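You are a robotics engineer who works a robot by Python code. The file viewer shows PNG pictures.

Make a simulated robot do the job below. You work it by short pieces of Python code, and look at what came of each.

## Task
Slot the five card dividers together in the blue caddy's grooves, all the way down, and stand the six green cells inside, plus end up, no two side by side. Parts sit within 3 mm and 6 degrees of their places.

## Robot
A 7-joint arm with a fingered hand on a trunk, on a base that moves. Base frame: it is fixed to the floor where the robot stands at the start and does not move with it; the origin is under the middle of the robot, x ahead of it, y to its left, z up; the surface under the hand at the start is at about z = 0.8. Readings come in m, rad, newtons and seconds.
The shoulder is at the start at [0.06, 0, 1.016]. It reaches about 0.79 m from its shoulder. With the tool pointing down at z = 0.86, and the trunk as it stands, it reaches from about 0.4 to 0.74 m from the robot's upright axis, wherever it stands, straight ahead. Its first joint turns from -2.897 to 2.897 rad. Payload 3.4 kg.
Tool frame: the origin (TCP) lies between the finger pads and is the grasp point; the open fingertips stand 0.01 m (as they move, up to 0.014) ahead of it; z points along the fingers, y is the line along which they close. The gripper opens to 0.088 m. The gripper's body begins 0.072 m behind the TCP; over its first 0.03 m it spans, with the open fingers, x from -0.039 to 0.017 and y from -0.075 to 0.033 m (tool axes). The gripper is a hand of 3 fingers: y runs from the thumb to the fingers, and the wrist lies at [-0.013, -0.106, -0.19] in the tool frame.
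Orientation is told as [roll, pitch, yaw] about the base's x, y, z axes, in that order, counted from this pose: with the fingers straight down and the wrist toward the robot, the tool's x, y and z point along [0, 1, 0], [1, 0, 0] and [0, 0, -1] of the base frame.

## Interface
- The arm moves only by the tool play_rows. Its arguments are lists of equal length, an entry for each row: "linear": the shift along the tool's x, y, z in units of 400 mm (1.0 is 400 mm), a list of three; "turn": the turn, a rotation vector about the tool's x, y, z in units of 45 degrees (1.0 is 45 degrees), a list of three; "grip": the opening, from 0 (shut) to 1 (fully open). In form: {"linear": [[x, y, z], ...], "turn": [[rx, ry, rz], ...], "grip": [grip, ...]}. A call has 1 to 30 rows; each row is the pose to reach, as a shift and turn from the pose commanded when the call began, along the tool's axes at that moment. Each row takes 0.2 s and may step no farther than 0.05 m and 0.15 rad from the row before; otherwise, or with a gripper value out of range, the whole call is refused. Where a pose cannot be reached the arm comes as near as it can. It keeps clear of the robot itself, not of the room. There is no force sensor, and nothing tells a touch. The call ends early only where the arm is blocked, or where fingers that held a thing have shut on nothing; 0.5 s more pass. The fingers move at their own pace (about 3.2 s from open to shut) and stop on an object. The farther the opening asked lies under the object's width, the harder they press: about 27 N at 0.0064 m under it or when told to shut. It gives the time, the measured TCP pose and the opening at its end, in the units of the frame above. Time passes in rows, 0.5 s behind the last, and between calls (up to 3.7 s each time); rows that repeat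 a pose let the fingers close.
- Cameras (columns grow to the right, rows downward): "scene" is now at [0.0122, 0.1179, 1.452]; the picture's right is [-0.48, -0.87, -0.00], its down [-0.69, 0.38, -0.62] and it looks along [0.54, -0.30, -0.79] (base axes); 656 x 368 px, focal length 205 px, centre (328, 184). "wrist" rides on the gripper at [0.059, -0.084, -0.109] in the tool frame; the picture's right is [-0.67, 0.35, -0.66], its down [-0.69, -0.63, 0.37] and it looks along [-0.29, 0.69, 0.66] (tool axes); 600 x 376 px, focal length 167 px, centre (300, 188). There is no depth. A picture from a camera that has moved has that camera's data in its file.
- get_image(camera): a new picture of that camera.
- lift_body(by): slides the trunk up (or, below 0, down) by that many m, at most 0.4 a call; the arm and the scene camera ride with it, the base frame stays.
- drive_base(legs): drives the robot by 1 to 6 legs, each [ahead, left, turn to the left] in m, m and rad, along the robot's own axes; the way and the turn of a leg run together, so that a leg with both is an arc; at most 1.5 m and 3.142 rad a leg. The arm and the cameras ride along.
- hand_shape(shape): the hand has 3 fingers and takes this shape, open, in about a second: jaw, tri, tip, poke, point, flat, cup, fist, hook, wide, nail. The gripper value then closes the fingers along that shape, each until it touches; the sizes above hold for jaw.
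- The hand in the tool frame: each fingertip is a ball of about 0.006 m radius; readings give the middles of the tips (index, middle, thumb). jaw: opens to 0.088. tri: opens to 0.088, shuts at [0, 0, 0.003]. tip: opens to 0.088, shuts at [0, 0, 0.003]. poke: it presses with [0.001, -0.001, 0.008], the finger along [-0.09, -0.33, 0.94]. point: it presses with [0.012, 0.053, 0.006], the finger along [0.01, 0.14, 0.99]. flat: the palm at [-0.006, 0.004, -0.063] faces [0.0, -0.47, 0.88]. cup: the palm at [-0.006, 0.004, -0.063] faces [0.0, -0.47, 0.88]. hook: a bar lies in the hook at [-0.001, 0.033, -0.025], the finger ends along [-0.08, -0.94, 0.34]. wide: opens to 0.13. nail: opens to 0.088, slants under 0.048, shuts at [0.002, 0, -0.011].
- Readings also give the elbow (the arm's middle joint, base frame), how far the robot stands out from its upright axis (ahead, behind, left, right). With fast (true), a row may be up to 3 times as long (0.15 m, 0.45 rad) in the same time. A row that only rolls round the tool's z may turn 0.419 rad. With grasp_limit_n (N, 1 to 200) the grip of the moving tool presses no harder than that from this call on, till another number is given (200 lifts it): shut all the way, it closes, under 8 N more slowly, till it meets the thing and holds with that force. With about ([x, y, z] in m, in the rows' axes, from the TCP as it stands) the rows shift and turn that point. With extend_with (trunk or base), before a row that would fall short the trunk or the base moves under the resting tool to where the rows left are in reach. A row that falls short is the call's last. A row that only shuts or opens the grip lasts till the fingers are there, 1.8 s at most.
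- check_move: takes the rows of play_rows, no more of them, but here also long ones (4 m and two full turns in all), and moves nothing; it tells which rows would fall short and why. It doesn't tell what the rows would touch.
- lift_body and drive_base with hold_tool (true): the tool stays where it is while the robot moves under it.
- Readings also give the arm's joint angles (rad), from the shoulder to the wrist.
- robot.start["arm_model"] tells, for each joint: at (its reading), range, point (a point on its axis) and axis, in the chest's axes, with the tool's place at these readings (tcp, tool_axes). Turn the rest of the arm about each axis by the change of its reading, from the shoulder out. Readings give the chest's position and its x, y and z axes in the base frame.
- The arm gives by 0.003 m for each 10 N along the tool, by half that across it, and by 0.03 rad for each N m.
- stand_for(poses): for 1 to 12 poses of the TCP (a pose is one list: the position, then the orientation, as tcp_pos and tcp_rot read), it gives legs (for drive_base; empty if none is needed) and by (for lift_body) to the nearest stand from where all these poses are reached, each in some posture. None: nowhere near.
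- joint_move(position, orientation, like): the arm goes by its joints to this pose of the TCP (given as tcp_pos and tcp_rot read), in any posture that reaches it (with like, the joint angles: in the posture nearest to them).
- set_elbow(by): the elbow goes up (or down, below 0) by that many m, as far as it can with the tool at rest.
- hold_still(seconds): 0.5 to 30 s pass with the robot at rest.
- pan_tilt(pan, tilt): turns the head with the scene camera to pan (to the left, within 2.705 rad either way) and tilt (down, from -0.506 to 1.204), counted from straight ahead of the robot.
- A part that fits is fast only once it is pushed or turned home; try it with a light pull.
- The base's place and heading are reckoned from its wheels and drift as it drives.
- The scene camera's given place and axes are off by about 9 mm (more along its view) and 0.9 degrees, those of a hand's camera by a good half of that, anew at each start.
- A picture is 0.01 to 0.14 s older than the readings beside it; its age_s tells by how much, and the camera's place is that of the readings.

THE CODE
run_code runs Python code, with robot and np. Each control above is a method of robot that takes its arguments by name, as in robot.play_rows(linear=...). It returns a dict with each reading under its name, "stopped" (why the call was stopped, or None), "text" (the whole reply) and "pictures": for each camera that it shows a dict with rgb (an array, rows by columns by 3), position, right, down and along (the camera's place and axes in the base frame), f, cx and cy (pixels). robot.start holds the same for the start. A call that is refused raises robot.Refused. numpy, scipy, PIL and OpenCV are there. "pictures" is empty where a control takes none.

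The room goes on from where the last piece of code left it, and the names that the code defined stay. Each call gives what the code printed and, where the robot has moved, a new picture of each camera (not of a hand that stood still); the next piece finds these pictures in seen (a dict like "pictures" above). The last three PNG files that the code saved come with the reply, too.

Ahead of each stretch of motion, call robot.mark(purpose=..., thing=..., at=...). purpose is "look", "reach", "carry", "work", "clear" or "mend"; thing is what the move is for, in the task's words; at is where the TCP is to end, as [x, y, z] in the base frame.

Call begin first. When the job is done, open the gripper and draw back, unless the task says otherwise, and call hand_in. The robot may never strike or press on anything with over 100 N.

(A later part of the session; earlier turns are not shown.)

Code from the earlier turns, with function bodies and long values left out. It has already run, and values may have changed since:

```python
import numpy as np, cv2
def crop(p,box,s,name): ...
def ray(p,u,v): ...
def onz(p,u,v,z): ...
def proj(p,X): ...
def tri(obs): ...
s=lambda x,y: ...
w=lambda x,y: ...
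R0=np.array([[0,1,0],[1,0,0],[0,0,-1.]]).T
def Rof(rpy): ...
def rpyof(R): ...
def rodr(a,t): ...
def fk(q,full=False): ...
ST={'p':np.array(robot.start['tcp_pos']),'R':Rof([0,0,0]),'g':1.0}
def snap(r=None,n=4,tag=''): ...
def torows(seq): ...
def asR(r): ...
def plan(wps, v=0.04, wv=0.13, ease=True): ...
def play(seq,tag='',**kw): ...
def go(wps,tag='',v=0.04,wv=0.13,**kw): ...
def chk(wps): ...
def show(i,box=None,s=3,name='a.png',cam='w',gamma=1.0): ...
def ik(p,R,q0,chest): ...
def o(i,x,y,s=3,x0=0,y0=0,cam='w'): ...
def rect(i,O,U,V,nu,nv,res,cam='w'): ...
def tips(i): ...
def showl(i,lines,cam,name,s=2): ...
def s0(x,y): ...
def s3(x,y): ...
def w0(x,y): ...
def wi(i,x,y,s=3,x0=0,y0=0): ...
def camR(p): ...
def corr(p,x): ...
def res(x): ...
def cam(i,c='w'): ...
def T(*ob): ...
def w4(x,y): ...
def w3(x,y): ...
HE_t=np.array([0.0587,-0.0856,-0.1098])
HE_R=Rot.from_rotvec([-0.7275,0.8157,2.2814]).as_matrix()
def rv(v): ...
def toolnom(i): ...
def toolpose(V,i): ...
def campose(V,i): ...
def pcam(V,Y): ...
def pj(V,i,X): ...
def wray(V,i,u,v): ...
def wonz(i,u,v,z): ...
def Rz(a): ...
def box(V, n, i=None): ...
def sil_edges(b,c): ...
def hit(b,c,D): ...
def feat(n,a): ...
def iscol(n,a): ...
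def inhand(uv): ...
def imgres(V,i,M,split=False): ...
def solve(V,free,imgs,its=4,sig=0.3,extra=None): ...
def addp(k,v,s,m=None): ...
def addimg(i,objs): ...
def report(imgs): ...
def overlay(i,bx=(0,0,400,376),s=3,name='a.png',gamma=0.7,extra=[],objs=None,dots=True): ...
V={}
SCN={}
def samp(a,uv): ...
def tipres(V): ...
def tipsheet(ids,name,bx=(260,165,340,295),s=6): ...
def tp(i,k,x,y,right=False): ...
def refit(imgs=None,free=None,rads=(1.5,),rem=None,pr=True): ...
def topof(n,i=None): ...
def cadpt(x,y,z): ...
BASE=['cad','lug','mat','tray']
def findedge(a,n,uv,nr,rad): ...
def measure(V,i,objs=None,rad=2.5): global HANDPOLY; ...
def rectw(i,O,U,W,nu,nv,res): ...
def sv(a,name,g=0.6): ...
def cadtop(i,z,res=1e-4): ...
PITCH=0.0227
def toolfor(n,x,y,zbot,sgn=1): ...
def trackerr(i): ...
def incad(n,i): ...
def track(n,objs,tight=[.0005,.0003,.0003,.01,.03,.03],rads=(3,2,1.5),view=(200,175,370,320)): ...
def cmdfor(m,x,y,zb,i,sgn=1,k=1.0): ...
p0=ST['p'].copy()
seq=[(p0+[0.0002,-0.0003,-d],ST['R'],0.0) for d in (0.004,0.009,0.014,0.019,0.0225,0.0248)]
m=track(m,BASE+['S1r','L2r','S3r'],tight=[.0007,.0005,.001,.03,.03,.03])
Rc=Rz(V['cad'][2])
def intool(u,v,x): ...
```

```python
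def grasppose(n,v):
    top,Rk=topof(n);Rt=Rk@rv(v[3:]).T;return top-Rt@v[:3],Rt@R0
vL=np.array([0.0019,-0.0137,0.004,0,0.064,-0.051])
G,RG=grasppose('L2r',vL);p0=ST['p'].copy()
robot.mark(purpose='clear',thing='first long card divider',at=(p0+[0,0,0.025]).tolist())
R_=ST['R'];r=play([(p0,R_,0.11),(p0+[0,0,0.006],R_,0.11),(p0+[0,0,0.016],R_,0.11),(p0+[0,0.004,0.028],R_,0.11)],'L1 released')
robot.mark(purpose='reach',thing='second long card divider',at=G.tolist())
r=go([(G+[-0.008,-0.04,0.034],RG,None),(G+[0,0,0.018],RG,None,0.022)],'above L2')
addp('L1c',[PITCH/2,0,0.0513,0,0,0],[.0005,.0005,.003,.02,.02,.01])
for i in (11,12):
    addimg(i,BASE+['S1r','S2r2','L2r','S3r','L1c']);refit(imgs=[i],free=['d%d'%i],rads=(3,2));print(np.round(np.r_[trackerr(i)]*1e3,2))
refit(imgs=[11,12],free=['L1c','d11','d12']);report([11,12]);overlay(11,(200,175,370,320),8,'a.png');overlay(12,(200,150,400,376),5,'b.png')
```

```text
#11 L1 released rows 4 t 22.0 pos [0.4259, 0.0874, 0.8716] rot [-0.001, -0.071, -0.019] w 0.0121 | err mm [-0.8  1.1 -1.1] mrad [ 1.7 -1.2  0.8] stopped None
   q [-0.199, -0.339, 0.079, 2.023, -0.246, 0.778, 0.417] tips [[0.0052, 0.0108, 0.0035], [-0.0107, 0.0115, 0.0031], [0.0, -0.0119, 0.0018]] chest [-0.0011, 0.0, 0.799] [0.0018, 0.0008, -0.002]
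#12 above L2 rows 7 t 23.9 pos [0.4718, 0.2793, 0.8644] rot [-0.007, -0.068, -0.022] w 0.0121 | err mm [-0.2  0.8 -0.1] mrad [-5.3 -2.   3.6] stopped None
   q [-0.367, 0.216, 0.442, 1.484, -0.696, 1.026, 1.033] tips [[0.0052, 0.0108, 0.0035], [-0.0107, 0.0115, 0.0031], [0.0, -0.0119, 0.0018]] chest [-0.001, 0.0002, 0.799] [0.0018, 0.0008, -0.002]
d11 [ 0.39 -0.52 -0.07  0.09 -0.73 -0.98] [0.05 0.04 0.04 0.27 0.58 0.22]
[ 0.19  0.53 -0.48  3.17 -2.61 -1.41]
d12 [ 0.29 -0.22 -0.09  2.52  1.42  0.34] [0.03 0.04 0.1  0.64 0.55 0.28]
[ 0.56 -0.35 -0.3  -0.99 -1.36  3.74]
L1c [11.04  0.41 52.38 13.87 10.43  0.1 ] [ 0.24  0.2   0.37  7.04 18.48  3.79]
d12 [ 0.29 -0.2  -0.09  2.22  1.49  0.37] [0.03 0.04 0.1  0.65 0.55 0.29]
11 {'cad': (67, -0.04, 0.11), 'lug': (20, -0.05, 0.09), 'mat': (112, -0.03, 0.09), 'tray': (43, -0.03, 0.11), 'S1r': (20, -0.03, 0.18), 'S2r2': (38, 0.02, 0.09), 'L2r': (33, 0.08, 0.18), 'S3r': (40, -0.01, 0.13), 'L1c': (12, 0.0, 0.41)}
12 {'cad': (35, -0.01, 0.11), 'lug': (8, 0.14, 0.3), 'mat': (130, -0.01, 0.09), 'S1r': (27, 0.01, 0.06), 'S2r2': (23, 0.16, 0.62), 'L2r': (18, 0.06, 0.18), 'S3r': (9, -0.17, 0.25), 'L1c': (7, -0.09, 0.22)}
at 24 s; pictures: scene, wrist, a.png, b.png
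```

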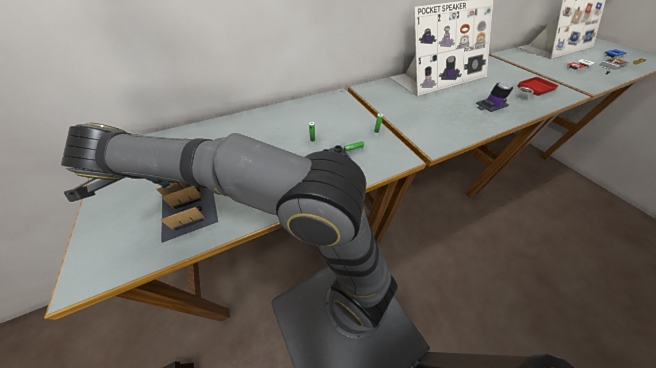

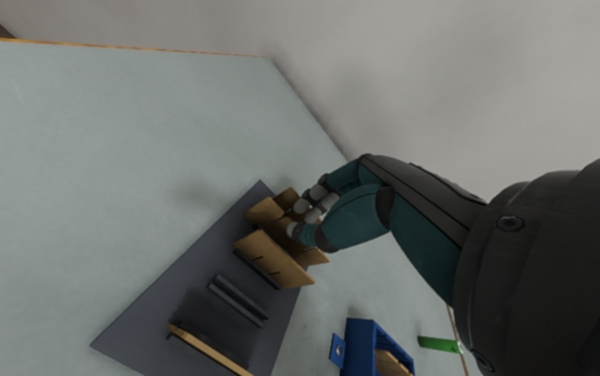

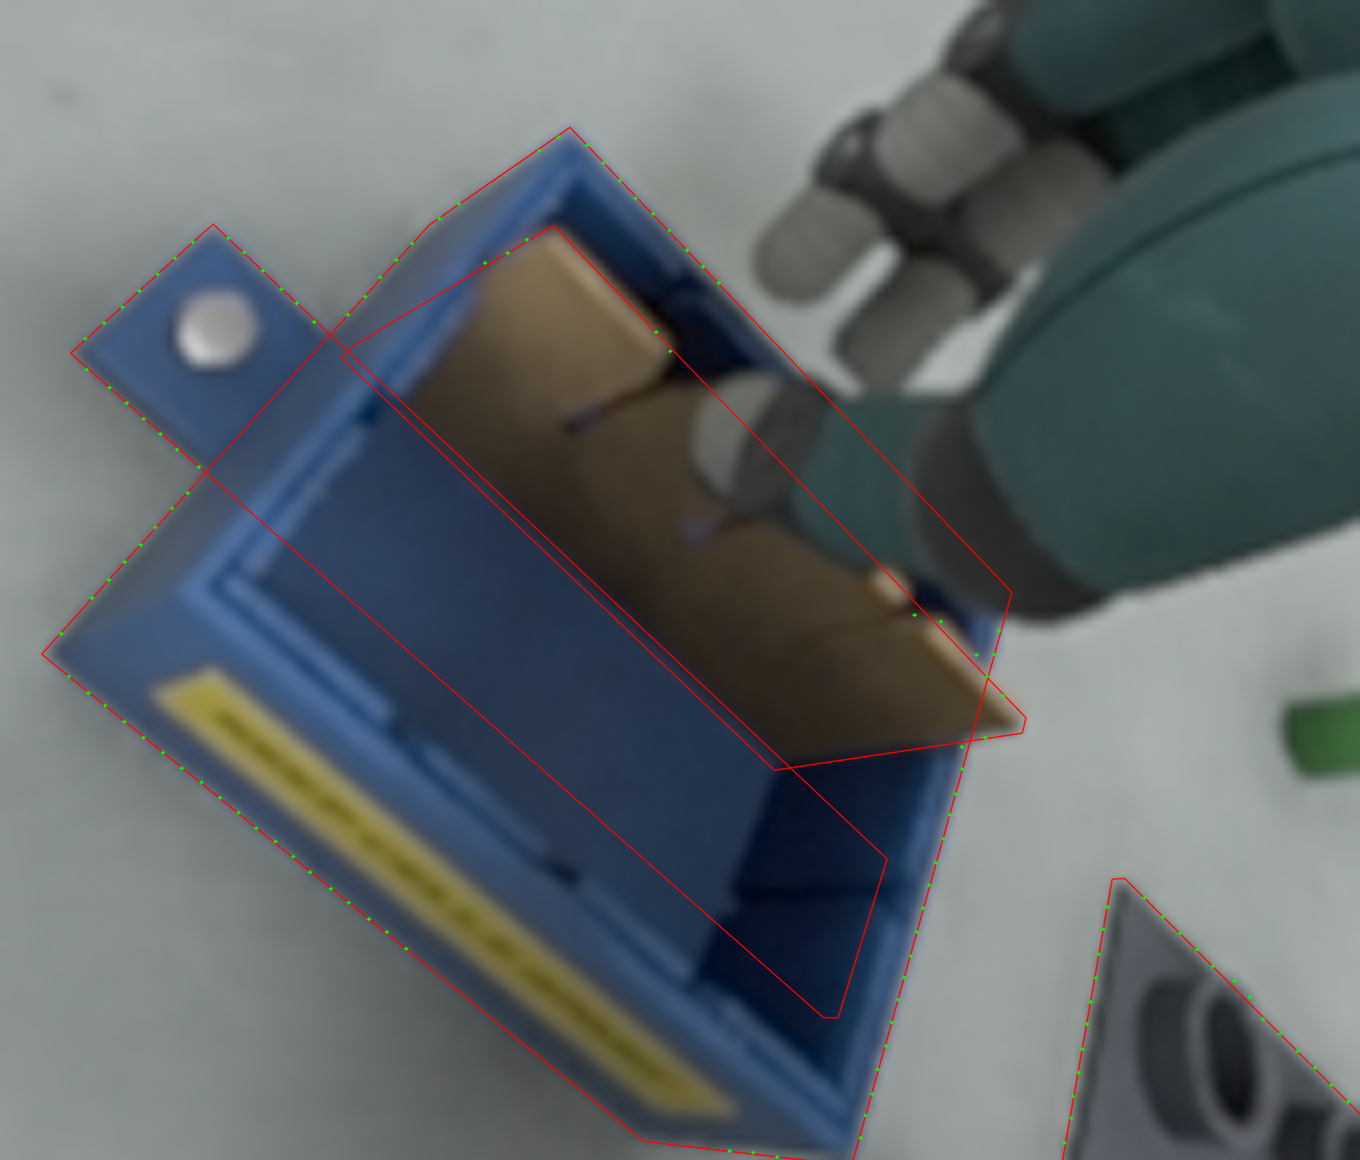

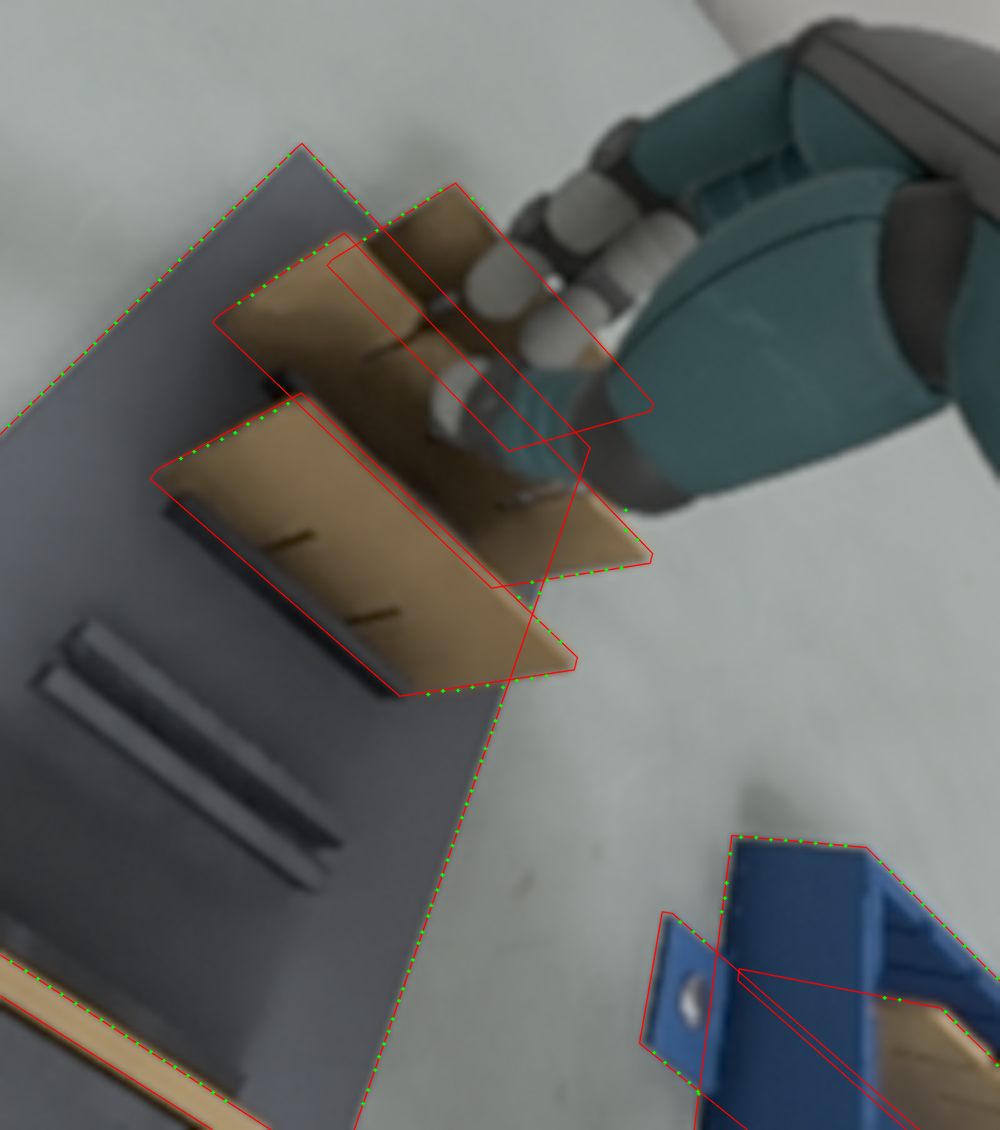

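```python
G,RG=grasppose('L2r',vL)
seq=plan([(G+[0,0,0.0003],RG,None)],v=0.007);seq.append((seq[-1][0],RG,0.0))
r=play(seq,'grasp L2')
addp('L2h',vL,[.001,.001,.001,.02,.05,.05])
addimg(13,BASE+['S1r','S2r2','S3r','L1c','L2h']);refit(imgs=[13],free=['d13','L2h'],rads=(3,2,1.5));report([13]);print(np.round(np.r_[trackerr(13)]*1e3,2))
overlay(13,(220,150,380,310),7,'a.png')
```

```text
#13 grasp L2 rows 4 t 26.2 pos [0.471, 0.2783, 0.8468] rot [-0.006, -0.067, -0.02] w 0.0 | err mm [-1.  -0.2  0. ] mrad [-4.3 -1.1  5.7] stopped None
   q [-0.37, 0.216, 0.435, 1.541, -0.717, 0.979, 1.075] tips [[0.0044, 0.0042, 0.0032], [-0.0068, 0.0042, 0.0029], [0.0011, -0.0044, 0.0021]] chest [-0.0009, 0.0002, 0.799] [0.0018, 0.0008, -0.002]
d13 [ 0.58 -0.38 -0.18  2.53  0.59 -0.33] [0.02 0.03 0.09 0.59 0.52 0.26]
L2h [  1.5  -13.94   4.44   8.26  47.13 -67.6 ] [ 0.57  0.27  0.48 10.18 15.66  6.02]
13 {'cad': (36, -0.01, 0.11), 'lug': (7, 0.08, 0.12), 'mat': (130, -0.01, 0.1), 'S1r': (26, -0.01, 0.04), 'S2r2': (27, -0.12, 0.45), 'S3r': (8, -0.13, 0.2), 'L1c': (10, -0.05, 0.12), 'L2h': (24, -0.03, 0.11)}
[-0.03 -0.17 -0.68 -0.43 -1.26  4.4 ]
at 26 s; pictures: scene, wrist, a.png
```

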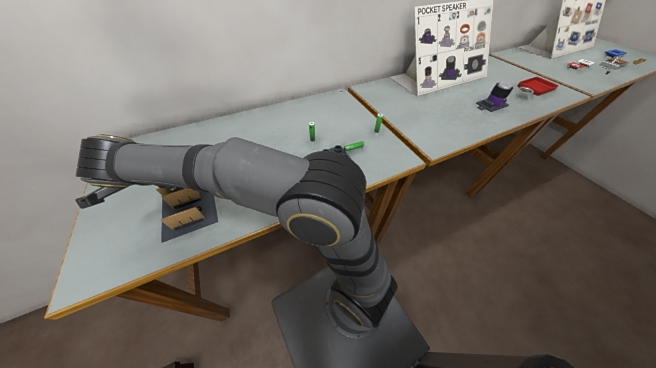

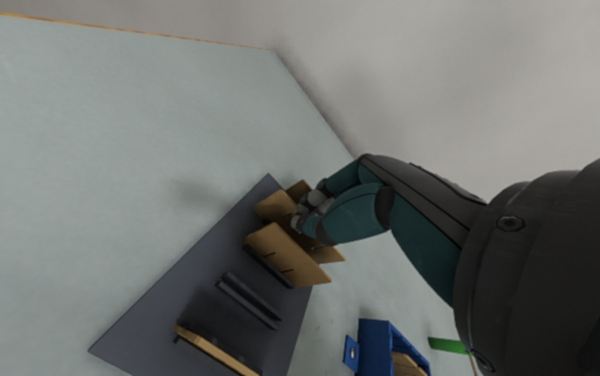

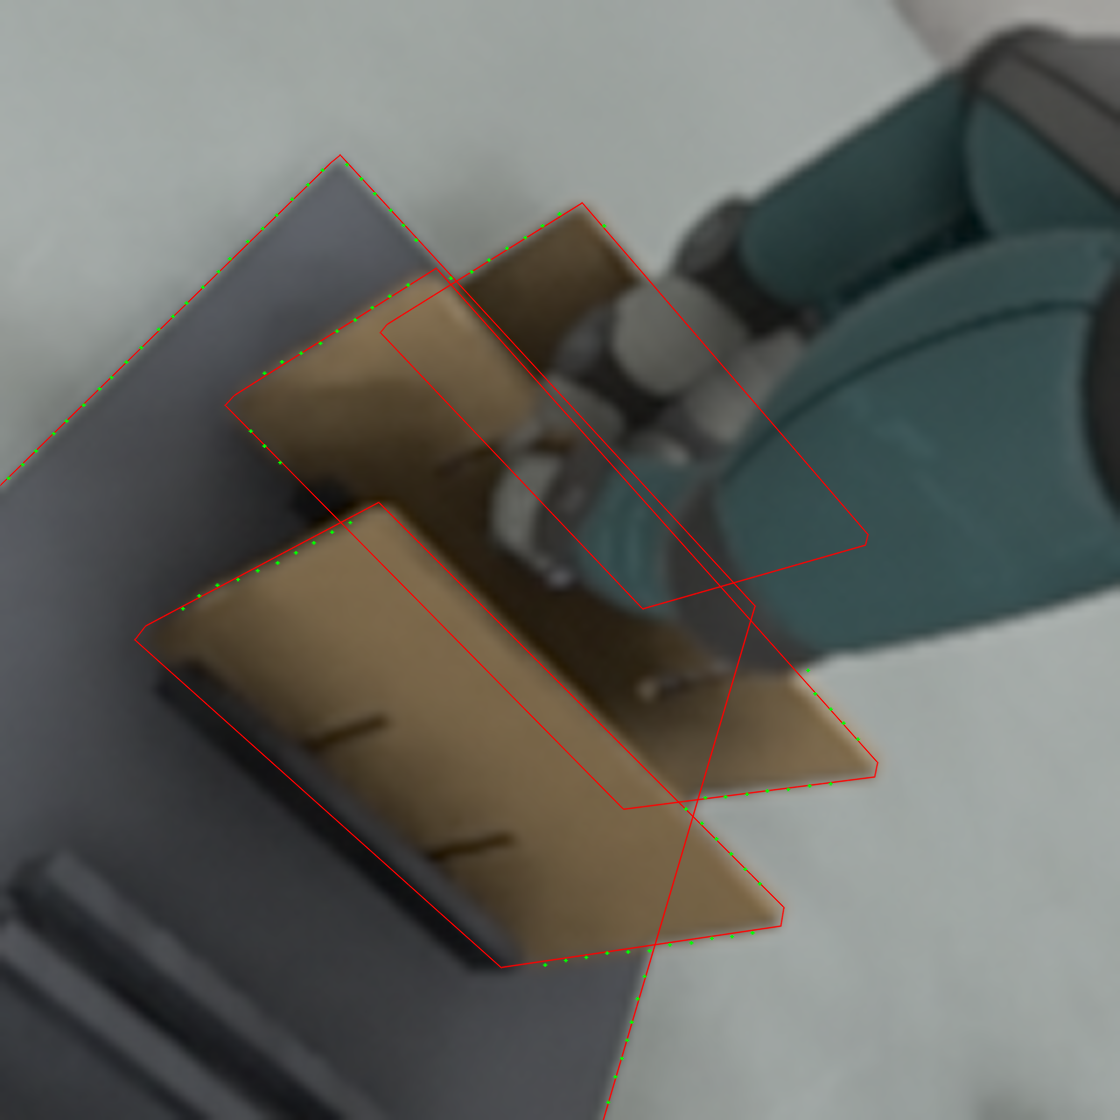

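```python
p0=ST['p'].copy();tgt,Rt_=toolfor('L2h',-PITCH/2,0,0.0425)
robot.mark(purpose='carry',thing='second long card divider',at=toolfor('L2h',-PITCH/2,0,0.008)[0].tolist())
r=go([(p0+[0,0,0.016],None,None,0.009),(p0+[-0.001,-0.012,0.058],None,None,0.022),(tgt+[0.004,0.04,0.022],Rt_,None,0.04),(tgt+[0,0,0.008],None,None,0.02),(tgt,None,None,0.007)],'L2 above caddy')
m=track('L2h',BASE+['S1r','S3r','L1c'],tight=[.001,.0005,.0007,.02,.1,.1],rads=(4,3,2,1.5))
```

```text
#14 L2 above caddy rows 13 t 29.4 pos [0.4029, 0.0836, 0.8854] rot [-0.007, -0.047, -0.011] w 0.0 | err mm [-1.   0.3 -0.2] mrad [ 2.9 -0.2 -2.5] stopped None
   q [-0.187, -0.41, 0.091, 2.026, -0.204, 0.869, 0.368] tips [[0.0044, 0.0042, 0.0032], [-0.008, 0.0035, 0.0028], [0.0008, -0.0043, 0.0011]] chest [-0.0011, 0.0, 0.799] [0.0018, 0.0008, -0.002]
d14 [-0.09 -0.46 -0.1  -0.54  0.14 -1.3 ] [0.05 0.05 0.06 0.32 0.51 0.24]
L2h14 [   0.61  -12.92    4.77    6.71  123.34 -129.68] [0.29 0.15 0.32 4.66 3.78 4.25]
14 {'cad': (39, -0.02, 0.12), 'lug': (13, 0.0, 0.18), 'mat': (135, -0.04, 0.13), 'tray': (49, 0.03, 0.12), 'S1r': (47, -0.03, 0.11), 'S3r': (40, 0.0, 0.12), 'L1c': (2, 0.24, 0.42), 'L2h14': (54, -0.01, 0.13)}
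L2h14 bottom ends [[-13.74, 47.22, 42.61], [-19.68, -44.66, 42.93]] top ends [[-10.04, 47.15, 90.61], [-15.98, -44.73, 90.93]]
track [-0.64  0.31 -0.13  1.64  0.9  -2.24]
at 29 s; pictures: scene, wrist, a.png
```

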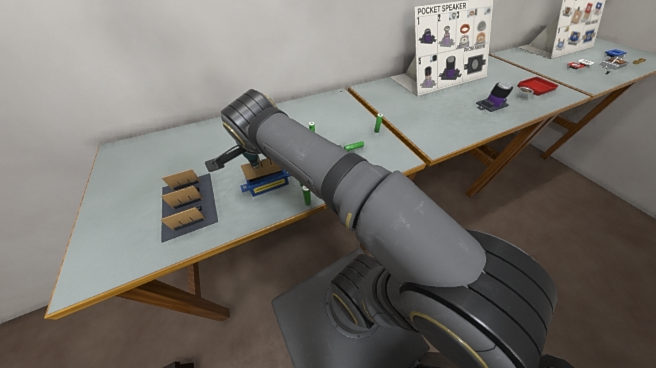

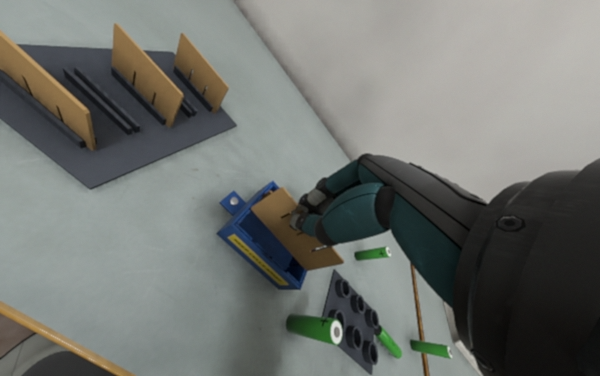

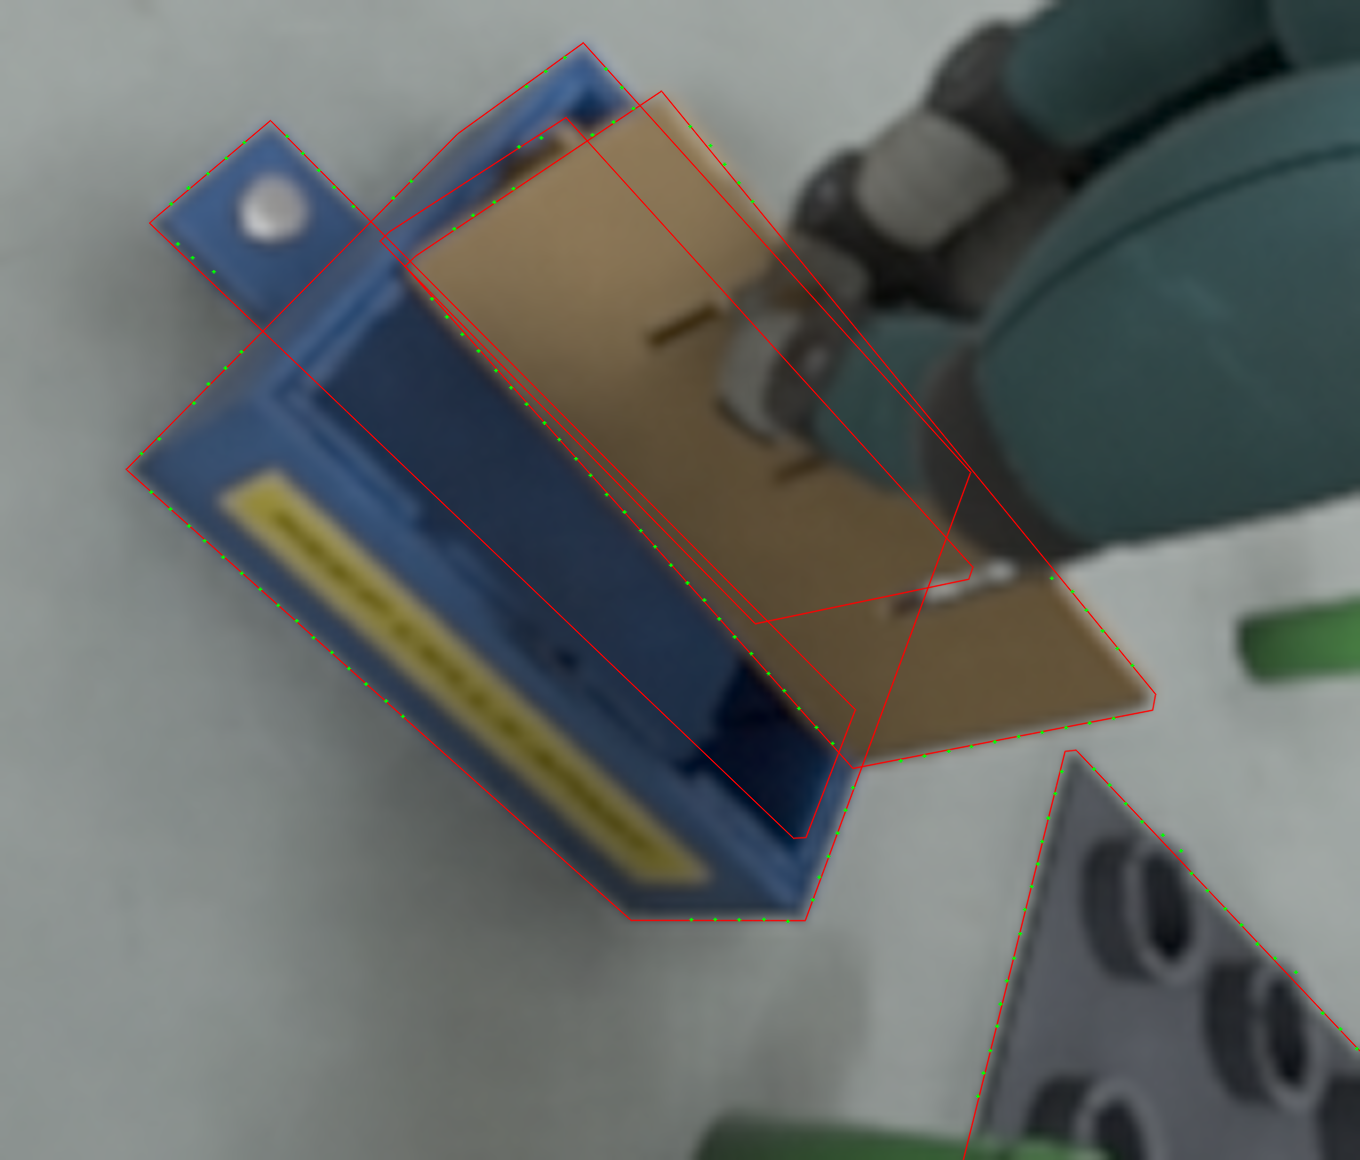

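```python
p,R=toolfor(m,-PITCH/2,0,0.0402)
r=go([(p+[0.0005,-0.0002,0.0002],rv([0,-0.002,0.003])@R,None)],'L2 at rim',wv=0.04)
m=track(m,BASE+['S1r','S3r','L1c'])
```

```text
#15 L2 at rim rows 3 t 30.7 pos [0.4047, 0.0831, 0.8821] rot [-0.017, -0.124, 0.057] w 0.0 | err mm [-0.2  1.1 -1. ] mrad [-2.1  0.4 -0.8] stopped None
   q [-0.209, -0.468, 0.061, 2.11, -0.199, 0.754, 0.302] tips [[0.0044, 0.0042, 0.0032], [-0.008, 0.0035, 0.0028], [0.0008, -0.0043, 0.0011]] chest [-0.0011, 0.0, 0.799] [0.0018, 0.0008, -0.002]
d15 [-0.59 -0.04 -0.07  1.37 -1.28 -1.07] [0.06 0.05 0.06 0.31 0.5  0.27]
L2h15 [   0.3   -12.8     4.84    0.86  131.77 -145.77] [0.21 0.14 0.22 3.85 3.79 3.65]
15 {'cad': (43, 0.02, 0.12), 'lug': (15, 0.07, 0.13), 'mat': (128, -0.03, 0.11), 'tray': (40, -0.04, 0.09), 'S1r': (56, -0.01, 0.14), 'S3r': (37, 0.07, 0.17), 'L1c': (3, 0.01, 0.33), 'L2h15': (45, -0.02, 0.15)}
L2h15 bottom ends [[-11.42, 46.44, 39.74], [-12.75, -45.62, 40.32]] top ends [[-11.2, 46.74, 87.88], [-12.54, -45.32, 88.46]]
track [-0.66  0.83 -0.42 -1.19 -1.42 -1.08]
at 31 s; pictures: scene, wrist, a.png
```

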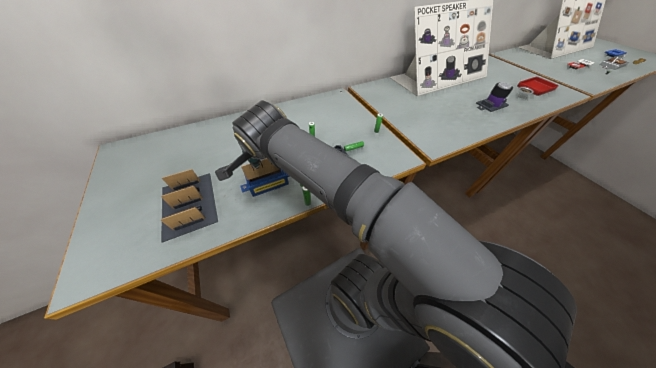

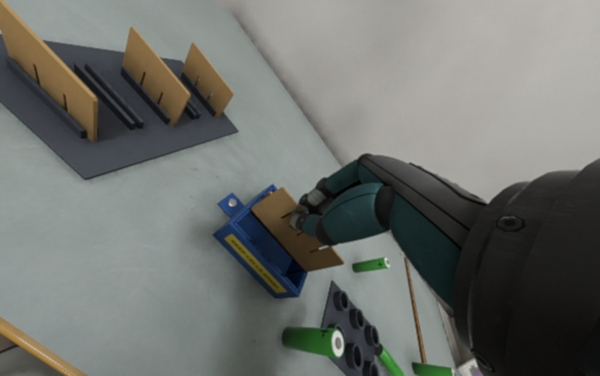

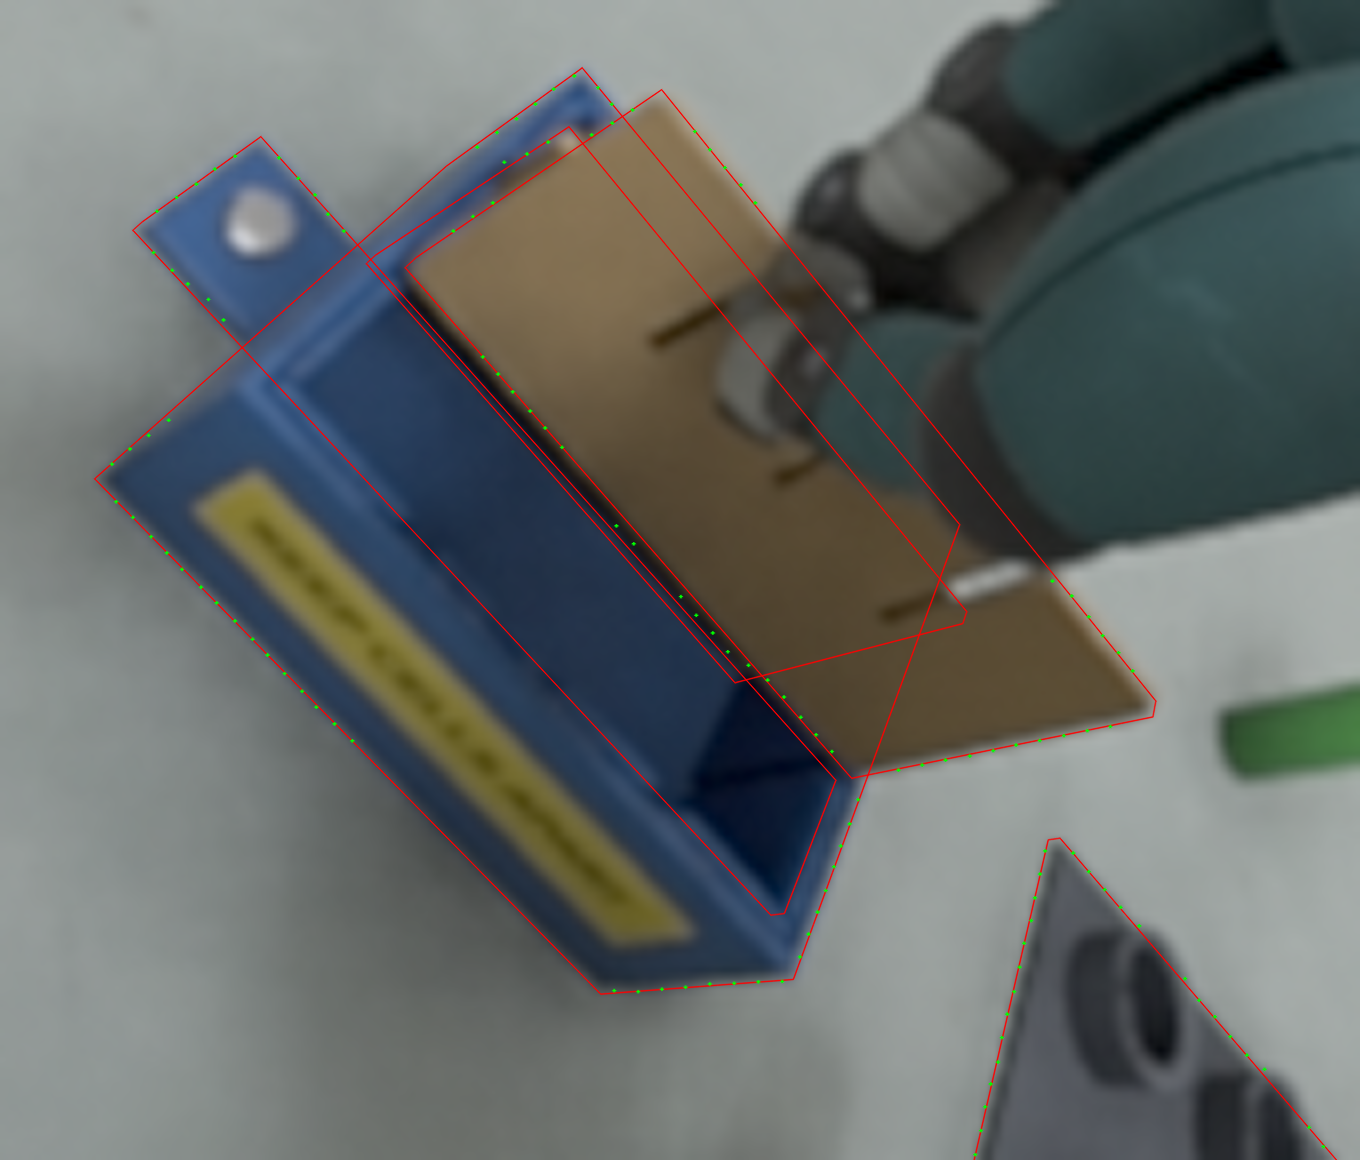

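```python
seq=[]
for z in (0.0395,0.038,0.0355,0.0325,0.029,0.025):
    p,R=cmdfor(m,-PITCH/2+0.0002,-0.0001,z,15);seq.append((p,rv([-0.003,0,0.006])@R,0.0))
r=play(seq,'L2 entering')
m=track(m,BASE+['S1r','S3r','L1c'],tight=[.0007,.0005,.001,.03,.03,.03])
```

```text
#16 L2 entering rows 6 t 32.3 pos [0.4054, 0.0813, 0.8671] rot [-0.011, -0.131, 0.077] w 0.0 | err mm [ 0.   0.1 -1.1] mrad [ 1.3 -1.2 -0.6] stopped None
   q [-0.251, -0.469, 0.016, 2.164, -0.211, 0.693, 0.297] tips [[0.0044, 0.0042, 0.0032], [-0.008, 0.0035, 0.0028], [0.0008, -0.0043, 0.0011]] chest [-0.0011, 0.0001, 0.7994] [0.0018, 0.0008, -0.002]
d16 [-0.34  0.62 -0.    1.17 -0.54 -0.5 ] [0.06 0.05 0.05 0.29 0.5  0.3 ]
L2h16 [   0.68  -12.83    5.06    9.32  157.49 -162.62] [ 0.44  0.21  0.46 12.12 17.04 12.31]
16 {'cad': (41, 0.05, 0.14), 'lug': (16, 0.03, 0.09), 'mat': (125, -0.02, 0.12), 'tray': (36, -0.02, 0.14), 'S1r': (48, -0.01, 0.2), 'S3r': (38, 0.01, 0.13), 'L1c': (2, -0.28, 0.62), 'L2h16': (25, 0.03, 0.17)}
L2h16 bottom ends [[-10.75, 46.18, 25.61], [-11.72, -45.88, 24.82]] top ends [[-9.46, 45.76, 73.74], [-10.43, -46.31, 72.94]]
track [ 0.11  0.57 -0.48  3.05 -1.04 -1.13]
at 32 s; pictures: scene, wrist, a.png
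```

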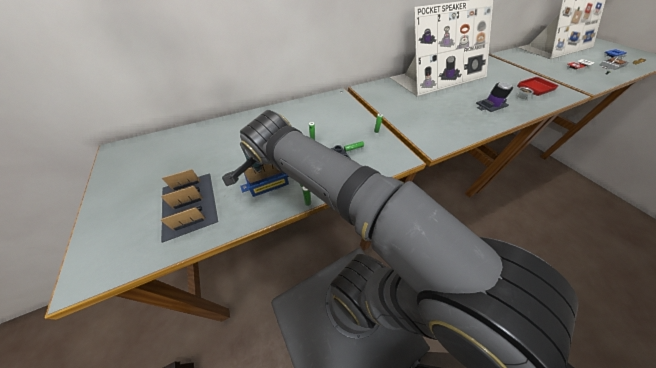

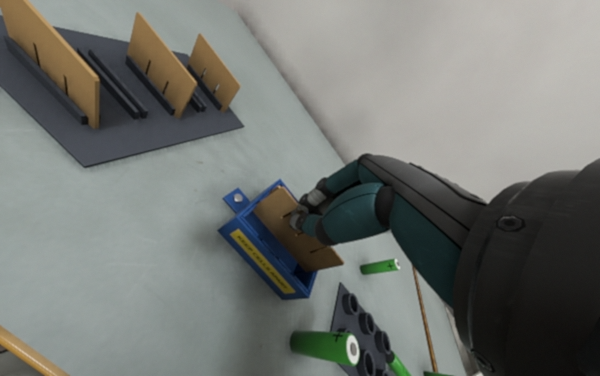

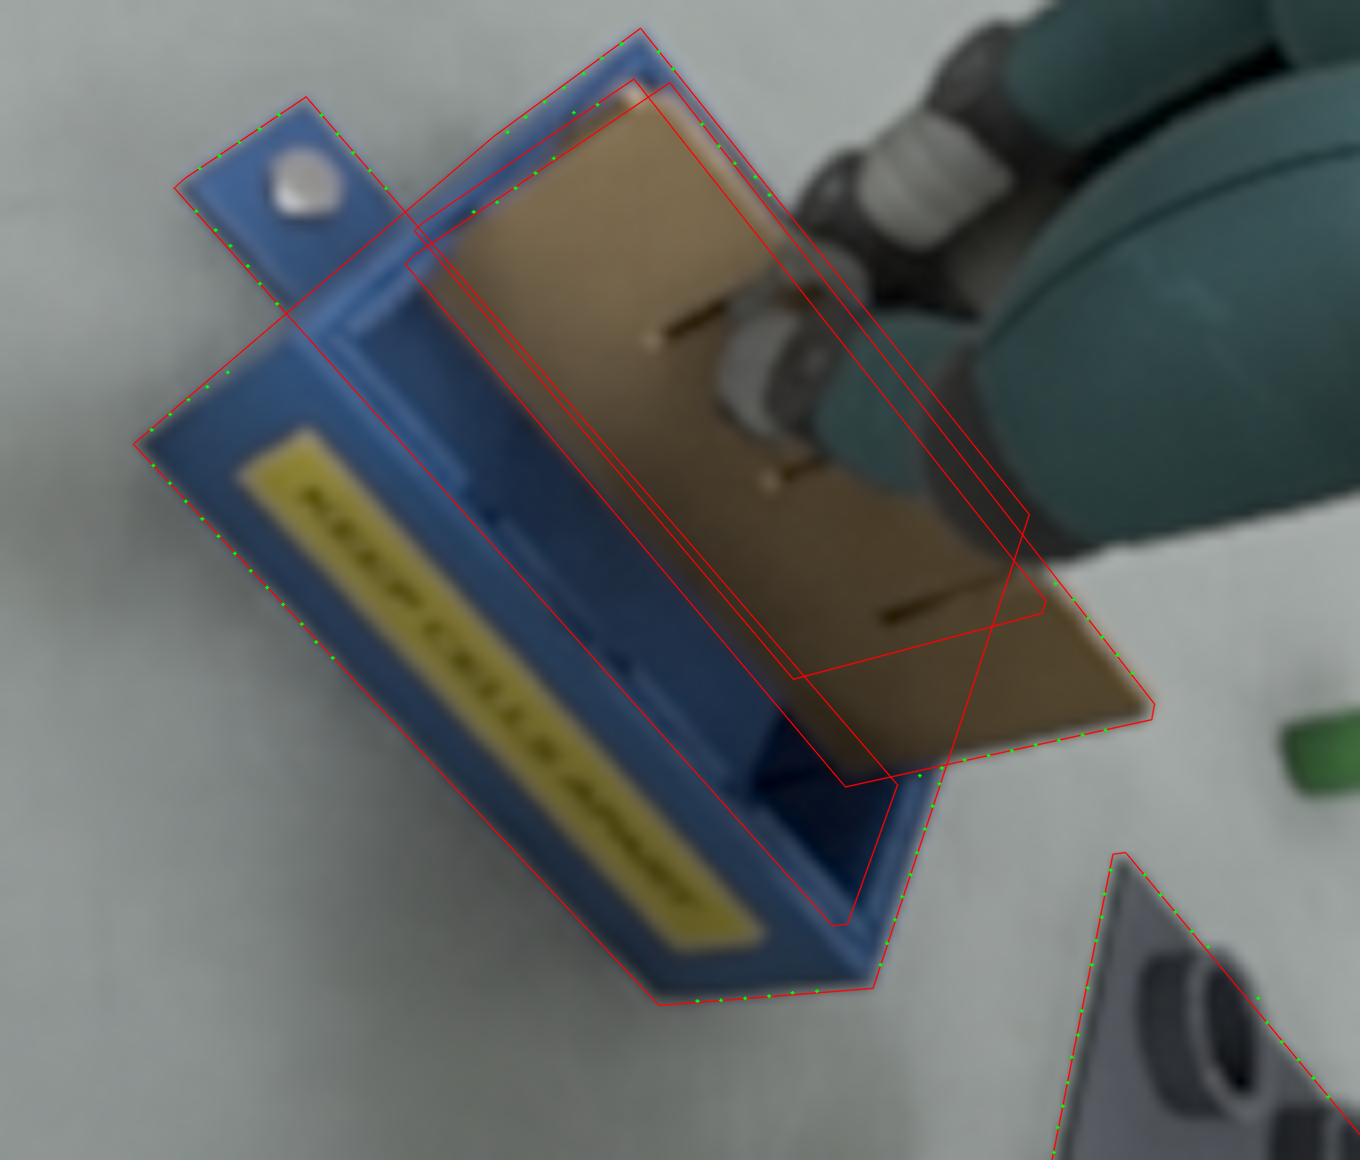

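```python
p0=ST['p'].copy();R_=ST['R']
robot.mark(purpose='work',thing='second long card divider',at=(p0+[-0.0012,0,-0.0165]).tolist())
seq=[(p0+[-0.0012*min(1,d/0.009),0,-d],rv(np.array([0,-0.018,0.01])*min(1,d/0.009))@R_,0.0) for d in (0.004,0.009,0.0135,0.0165)]
p1,R1=seq[-1][:2]
r=play(seq,'L2 down')
robot.mark(purpose='clear',thing='second long card divider',at=(p1+[0,0,0.026]).tolist())
r=play([(p1,R1,0.1),(p1+[0,0,0.006],R1,0.1),(p1+[0,0,0.015],R1,0.1),(p1+[0,0.004,0.026],R1,0.1)],'L2 released')
addp('L2c',[-PITCH/2,0,0.0522,0,0,0],[.0004,.0005,.005,.02,.02,.01])
addp('S2r3',V['S2r2'],[.001,.001,.01,.08]);addp('S3r3',V['S3r'],[.001,.001,.01,.08]);addp('S1r3',V['S1r'],[.001,.001,.01,.08])
for i in (14,15,16): SCN[i]=[o_ for o_ in SCN[i] if o_ not in('S3r','S1r')]+['S1r3','S2r3','S3r3']
addimg(18,BASE+['S1r3','S2r3','S3r3','L1c','L2c']);refit(imgs=[14,15,16,18],free=['d18','S1r3','S2r3','S3r3','L2c'],rads=(3,2,1.5));report([18])
overlay(18,(200,160,370,320),8,'a.png');overlay(18,(0,0,270,200),5,'b.png')
```

```text
#17 L2 down rows 4 t 33.5 pos [0.4041, 0.0815, 0.8514] rot [-0.014, -0.153, 0.088] w 0.0 | err mm [-0.1  0.3 -0.3] mrad [ 0.2 -5.4 -0. ] stopped None
   q [-0.243, -0.487, 0.024, 2.239, -0.225, 0.616, 0.309] tips [[0.0044, 0.0042, 0.0032], [-0.008, 0.0035, 0.0028], [0.0008, -0.0043, 0.0011]] chest [-0.0011, 0.0, 0.7994] [0.0018, 0.0008, -0.002]
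#18 L2 released rows 4 t 35.7 pos [0.4037, 0.0871, 0.8762] rot [-0.014, -0.151, 0.088] w 0.0073 | err mm [-0.5  1.9 -1.5] mrad [ 0.  -3.4 -0. ] stopped None
   q [-0.251, -0.485, 0.031, 2.155, -0.213, 0.7, 0.302] tips [[0.0046, 0.0102, 0.0032], [-0.0085, 0.0099, 0.0034], [0.0003, -0.0111, 0.0032]] chest [-0.0011, 0.0, 0.7994] [0.0018, 0.0008, -0.002]
d18 [ 0.18 -0.47  0.21 -0.84  0.52 -1.63] [0.06 0.05 0.05 0.3  0.53 0.28]
S1r3 [377.75 272.11 -75.28  -1.61] [0.08 0.08 0.62 1.59]
S2r3 [442.15 268.23 -75.28  64.19] [0.13 0.07 1.   2.74]
S3r3 [504.77 261.99 -80.08  -5.24] [0.26 0.08 1.93 5.33]
L2c [-11.26   0.25  53.08   9.54   1.94   0.04] [ 0.34  0.24  0.73 17.55 19.29  7.05]
18 {'cad': (49, 0.04, 0.12), 'lug': (16, -0.04, 0.1), 'mat': (131, -0.02, 0.12), 'tray': (32, -0.03, 0.14), 'S1r3': (66, -0.01, 0.08), 'S2r3': (47, 0.04, 0.28), 'S3r3': (36, 0.01, 0.12), 'L1c': (10, 0.1, 0.26), 'L2c': (10, 0.04, 0.32)}
at 36 s; pictures: scene, wrist, a.png, b.png
```

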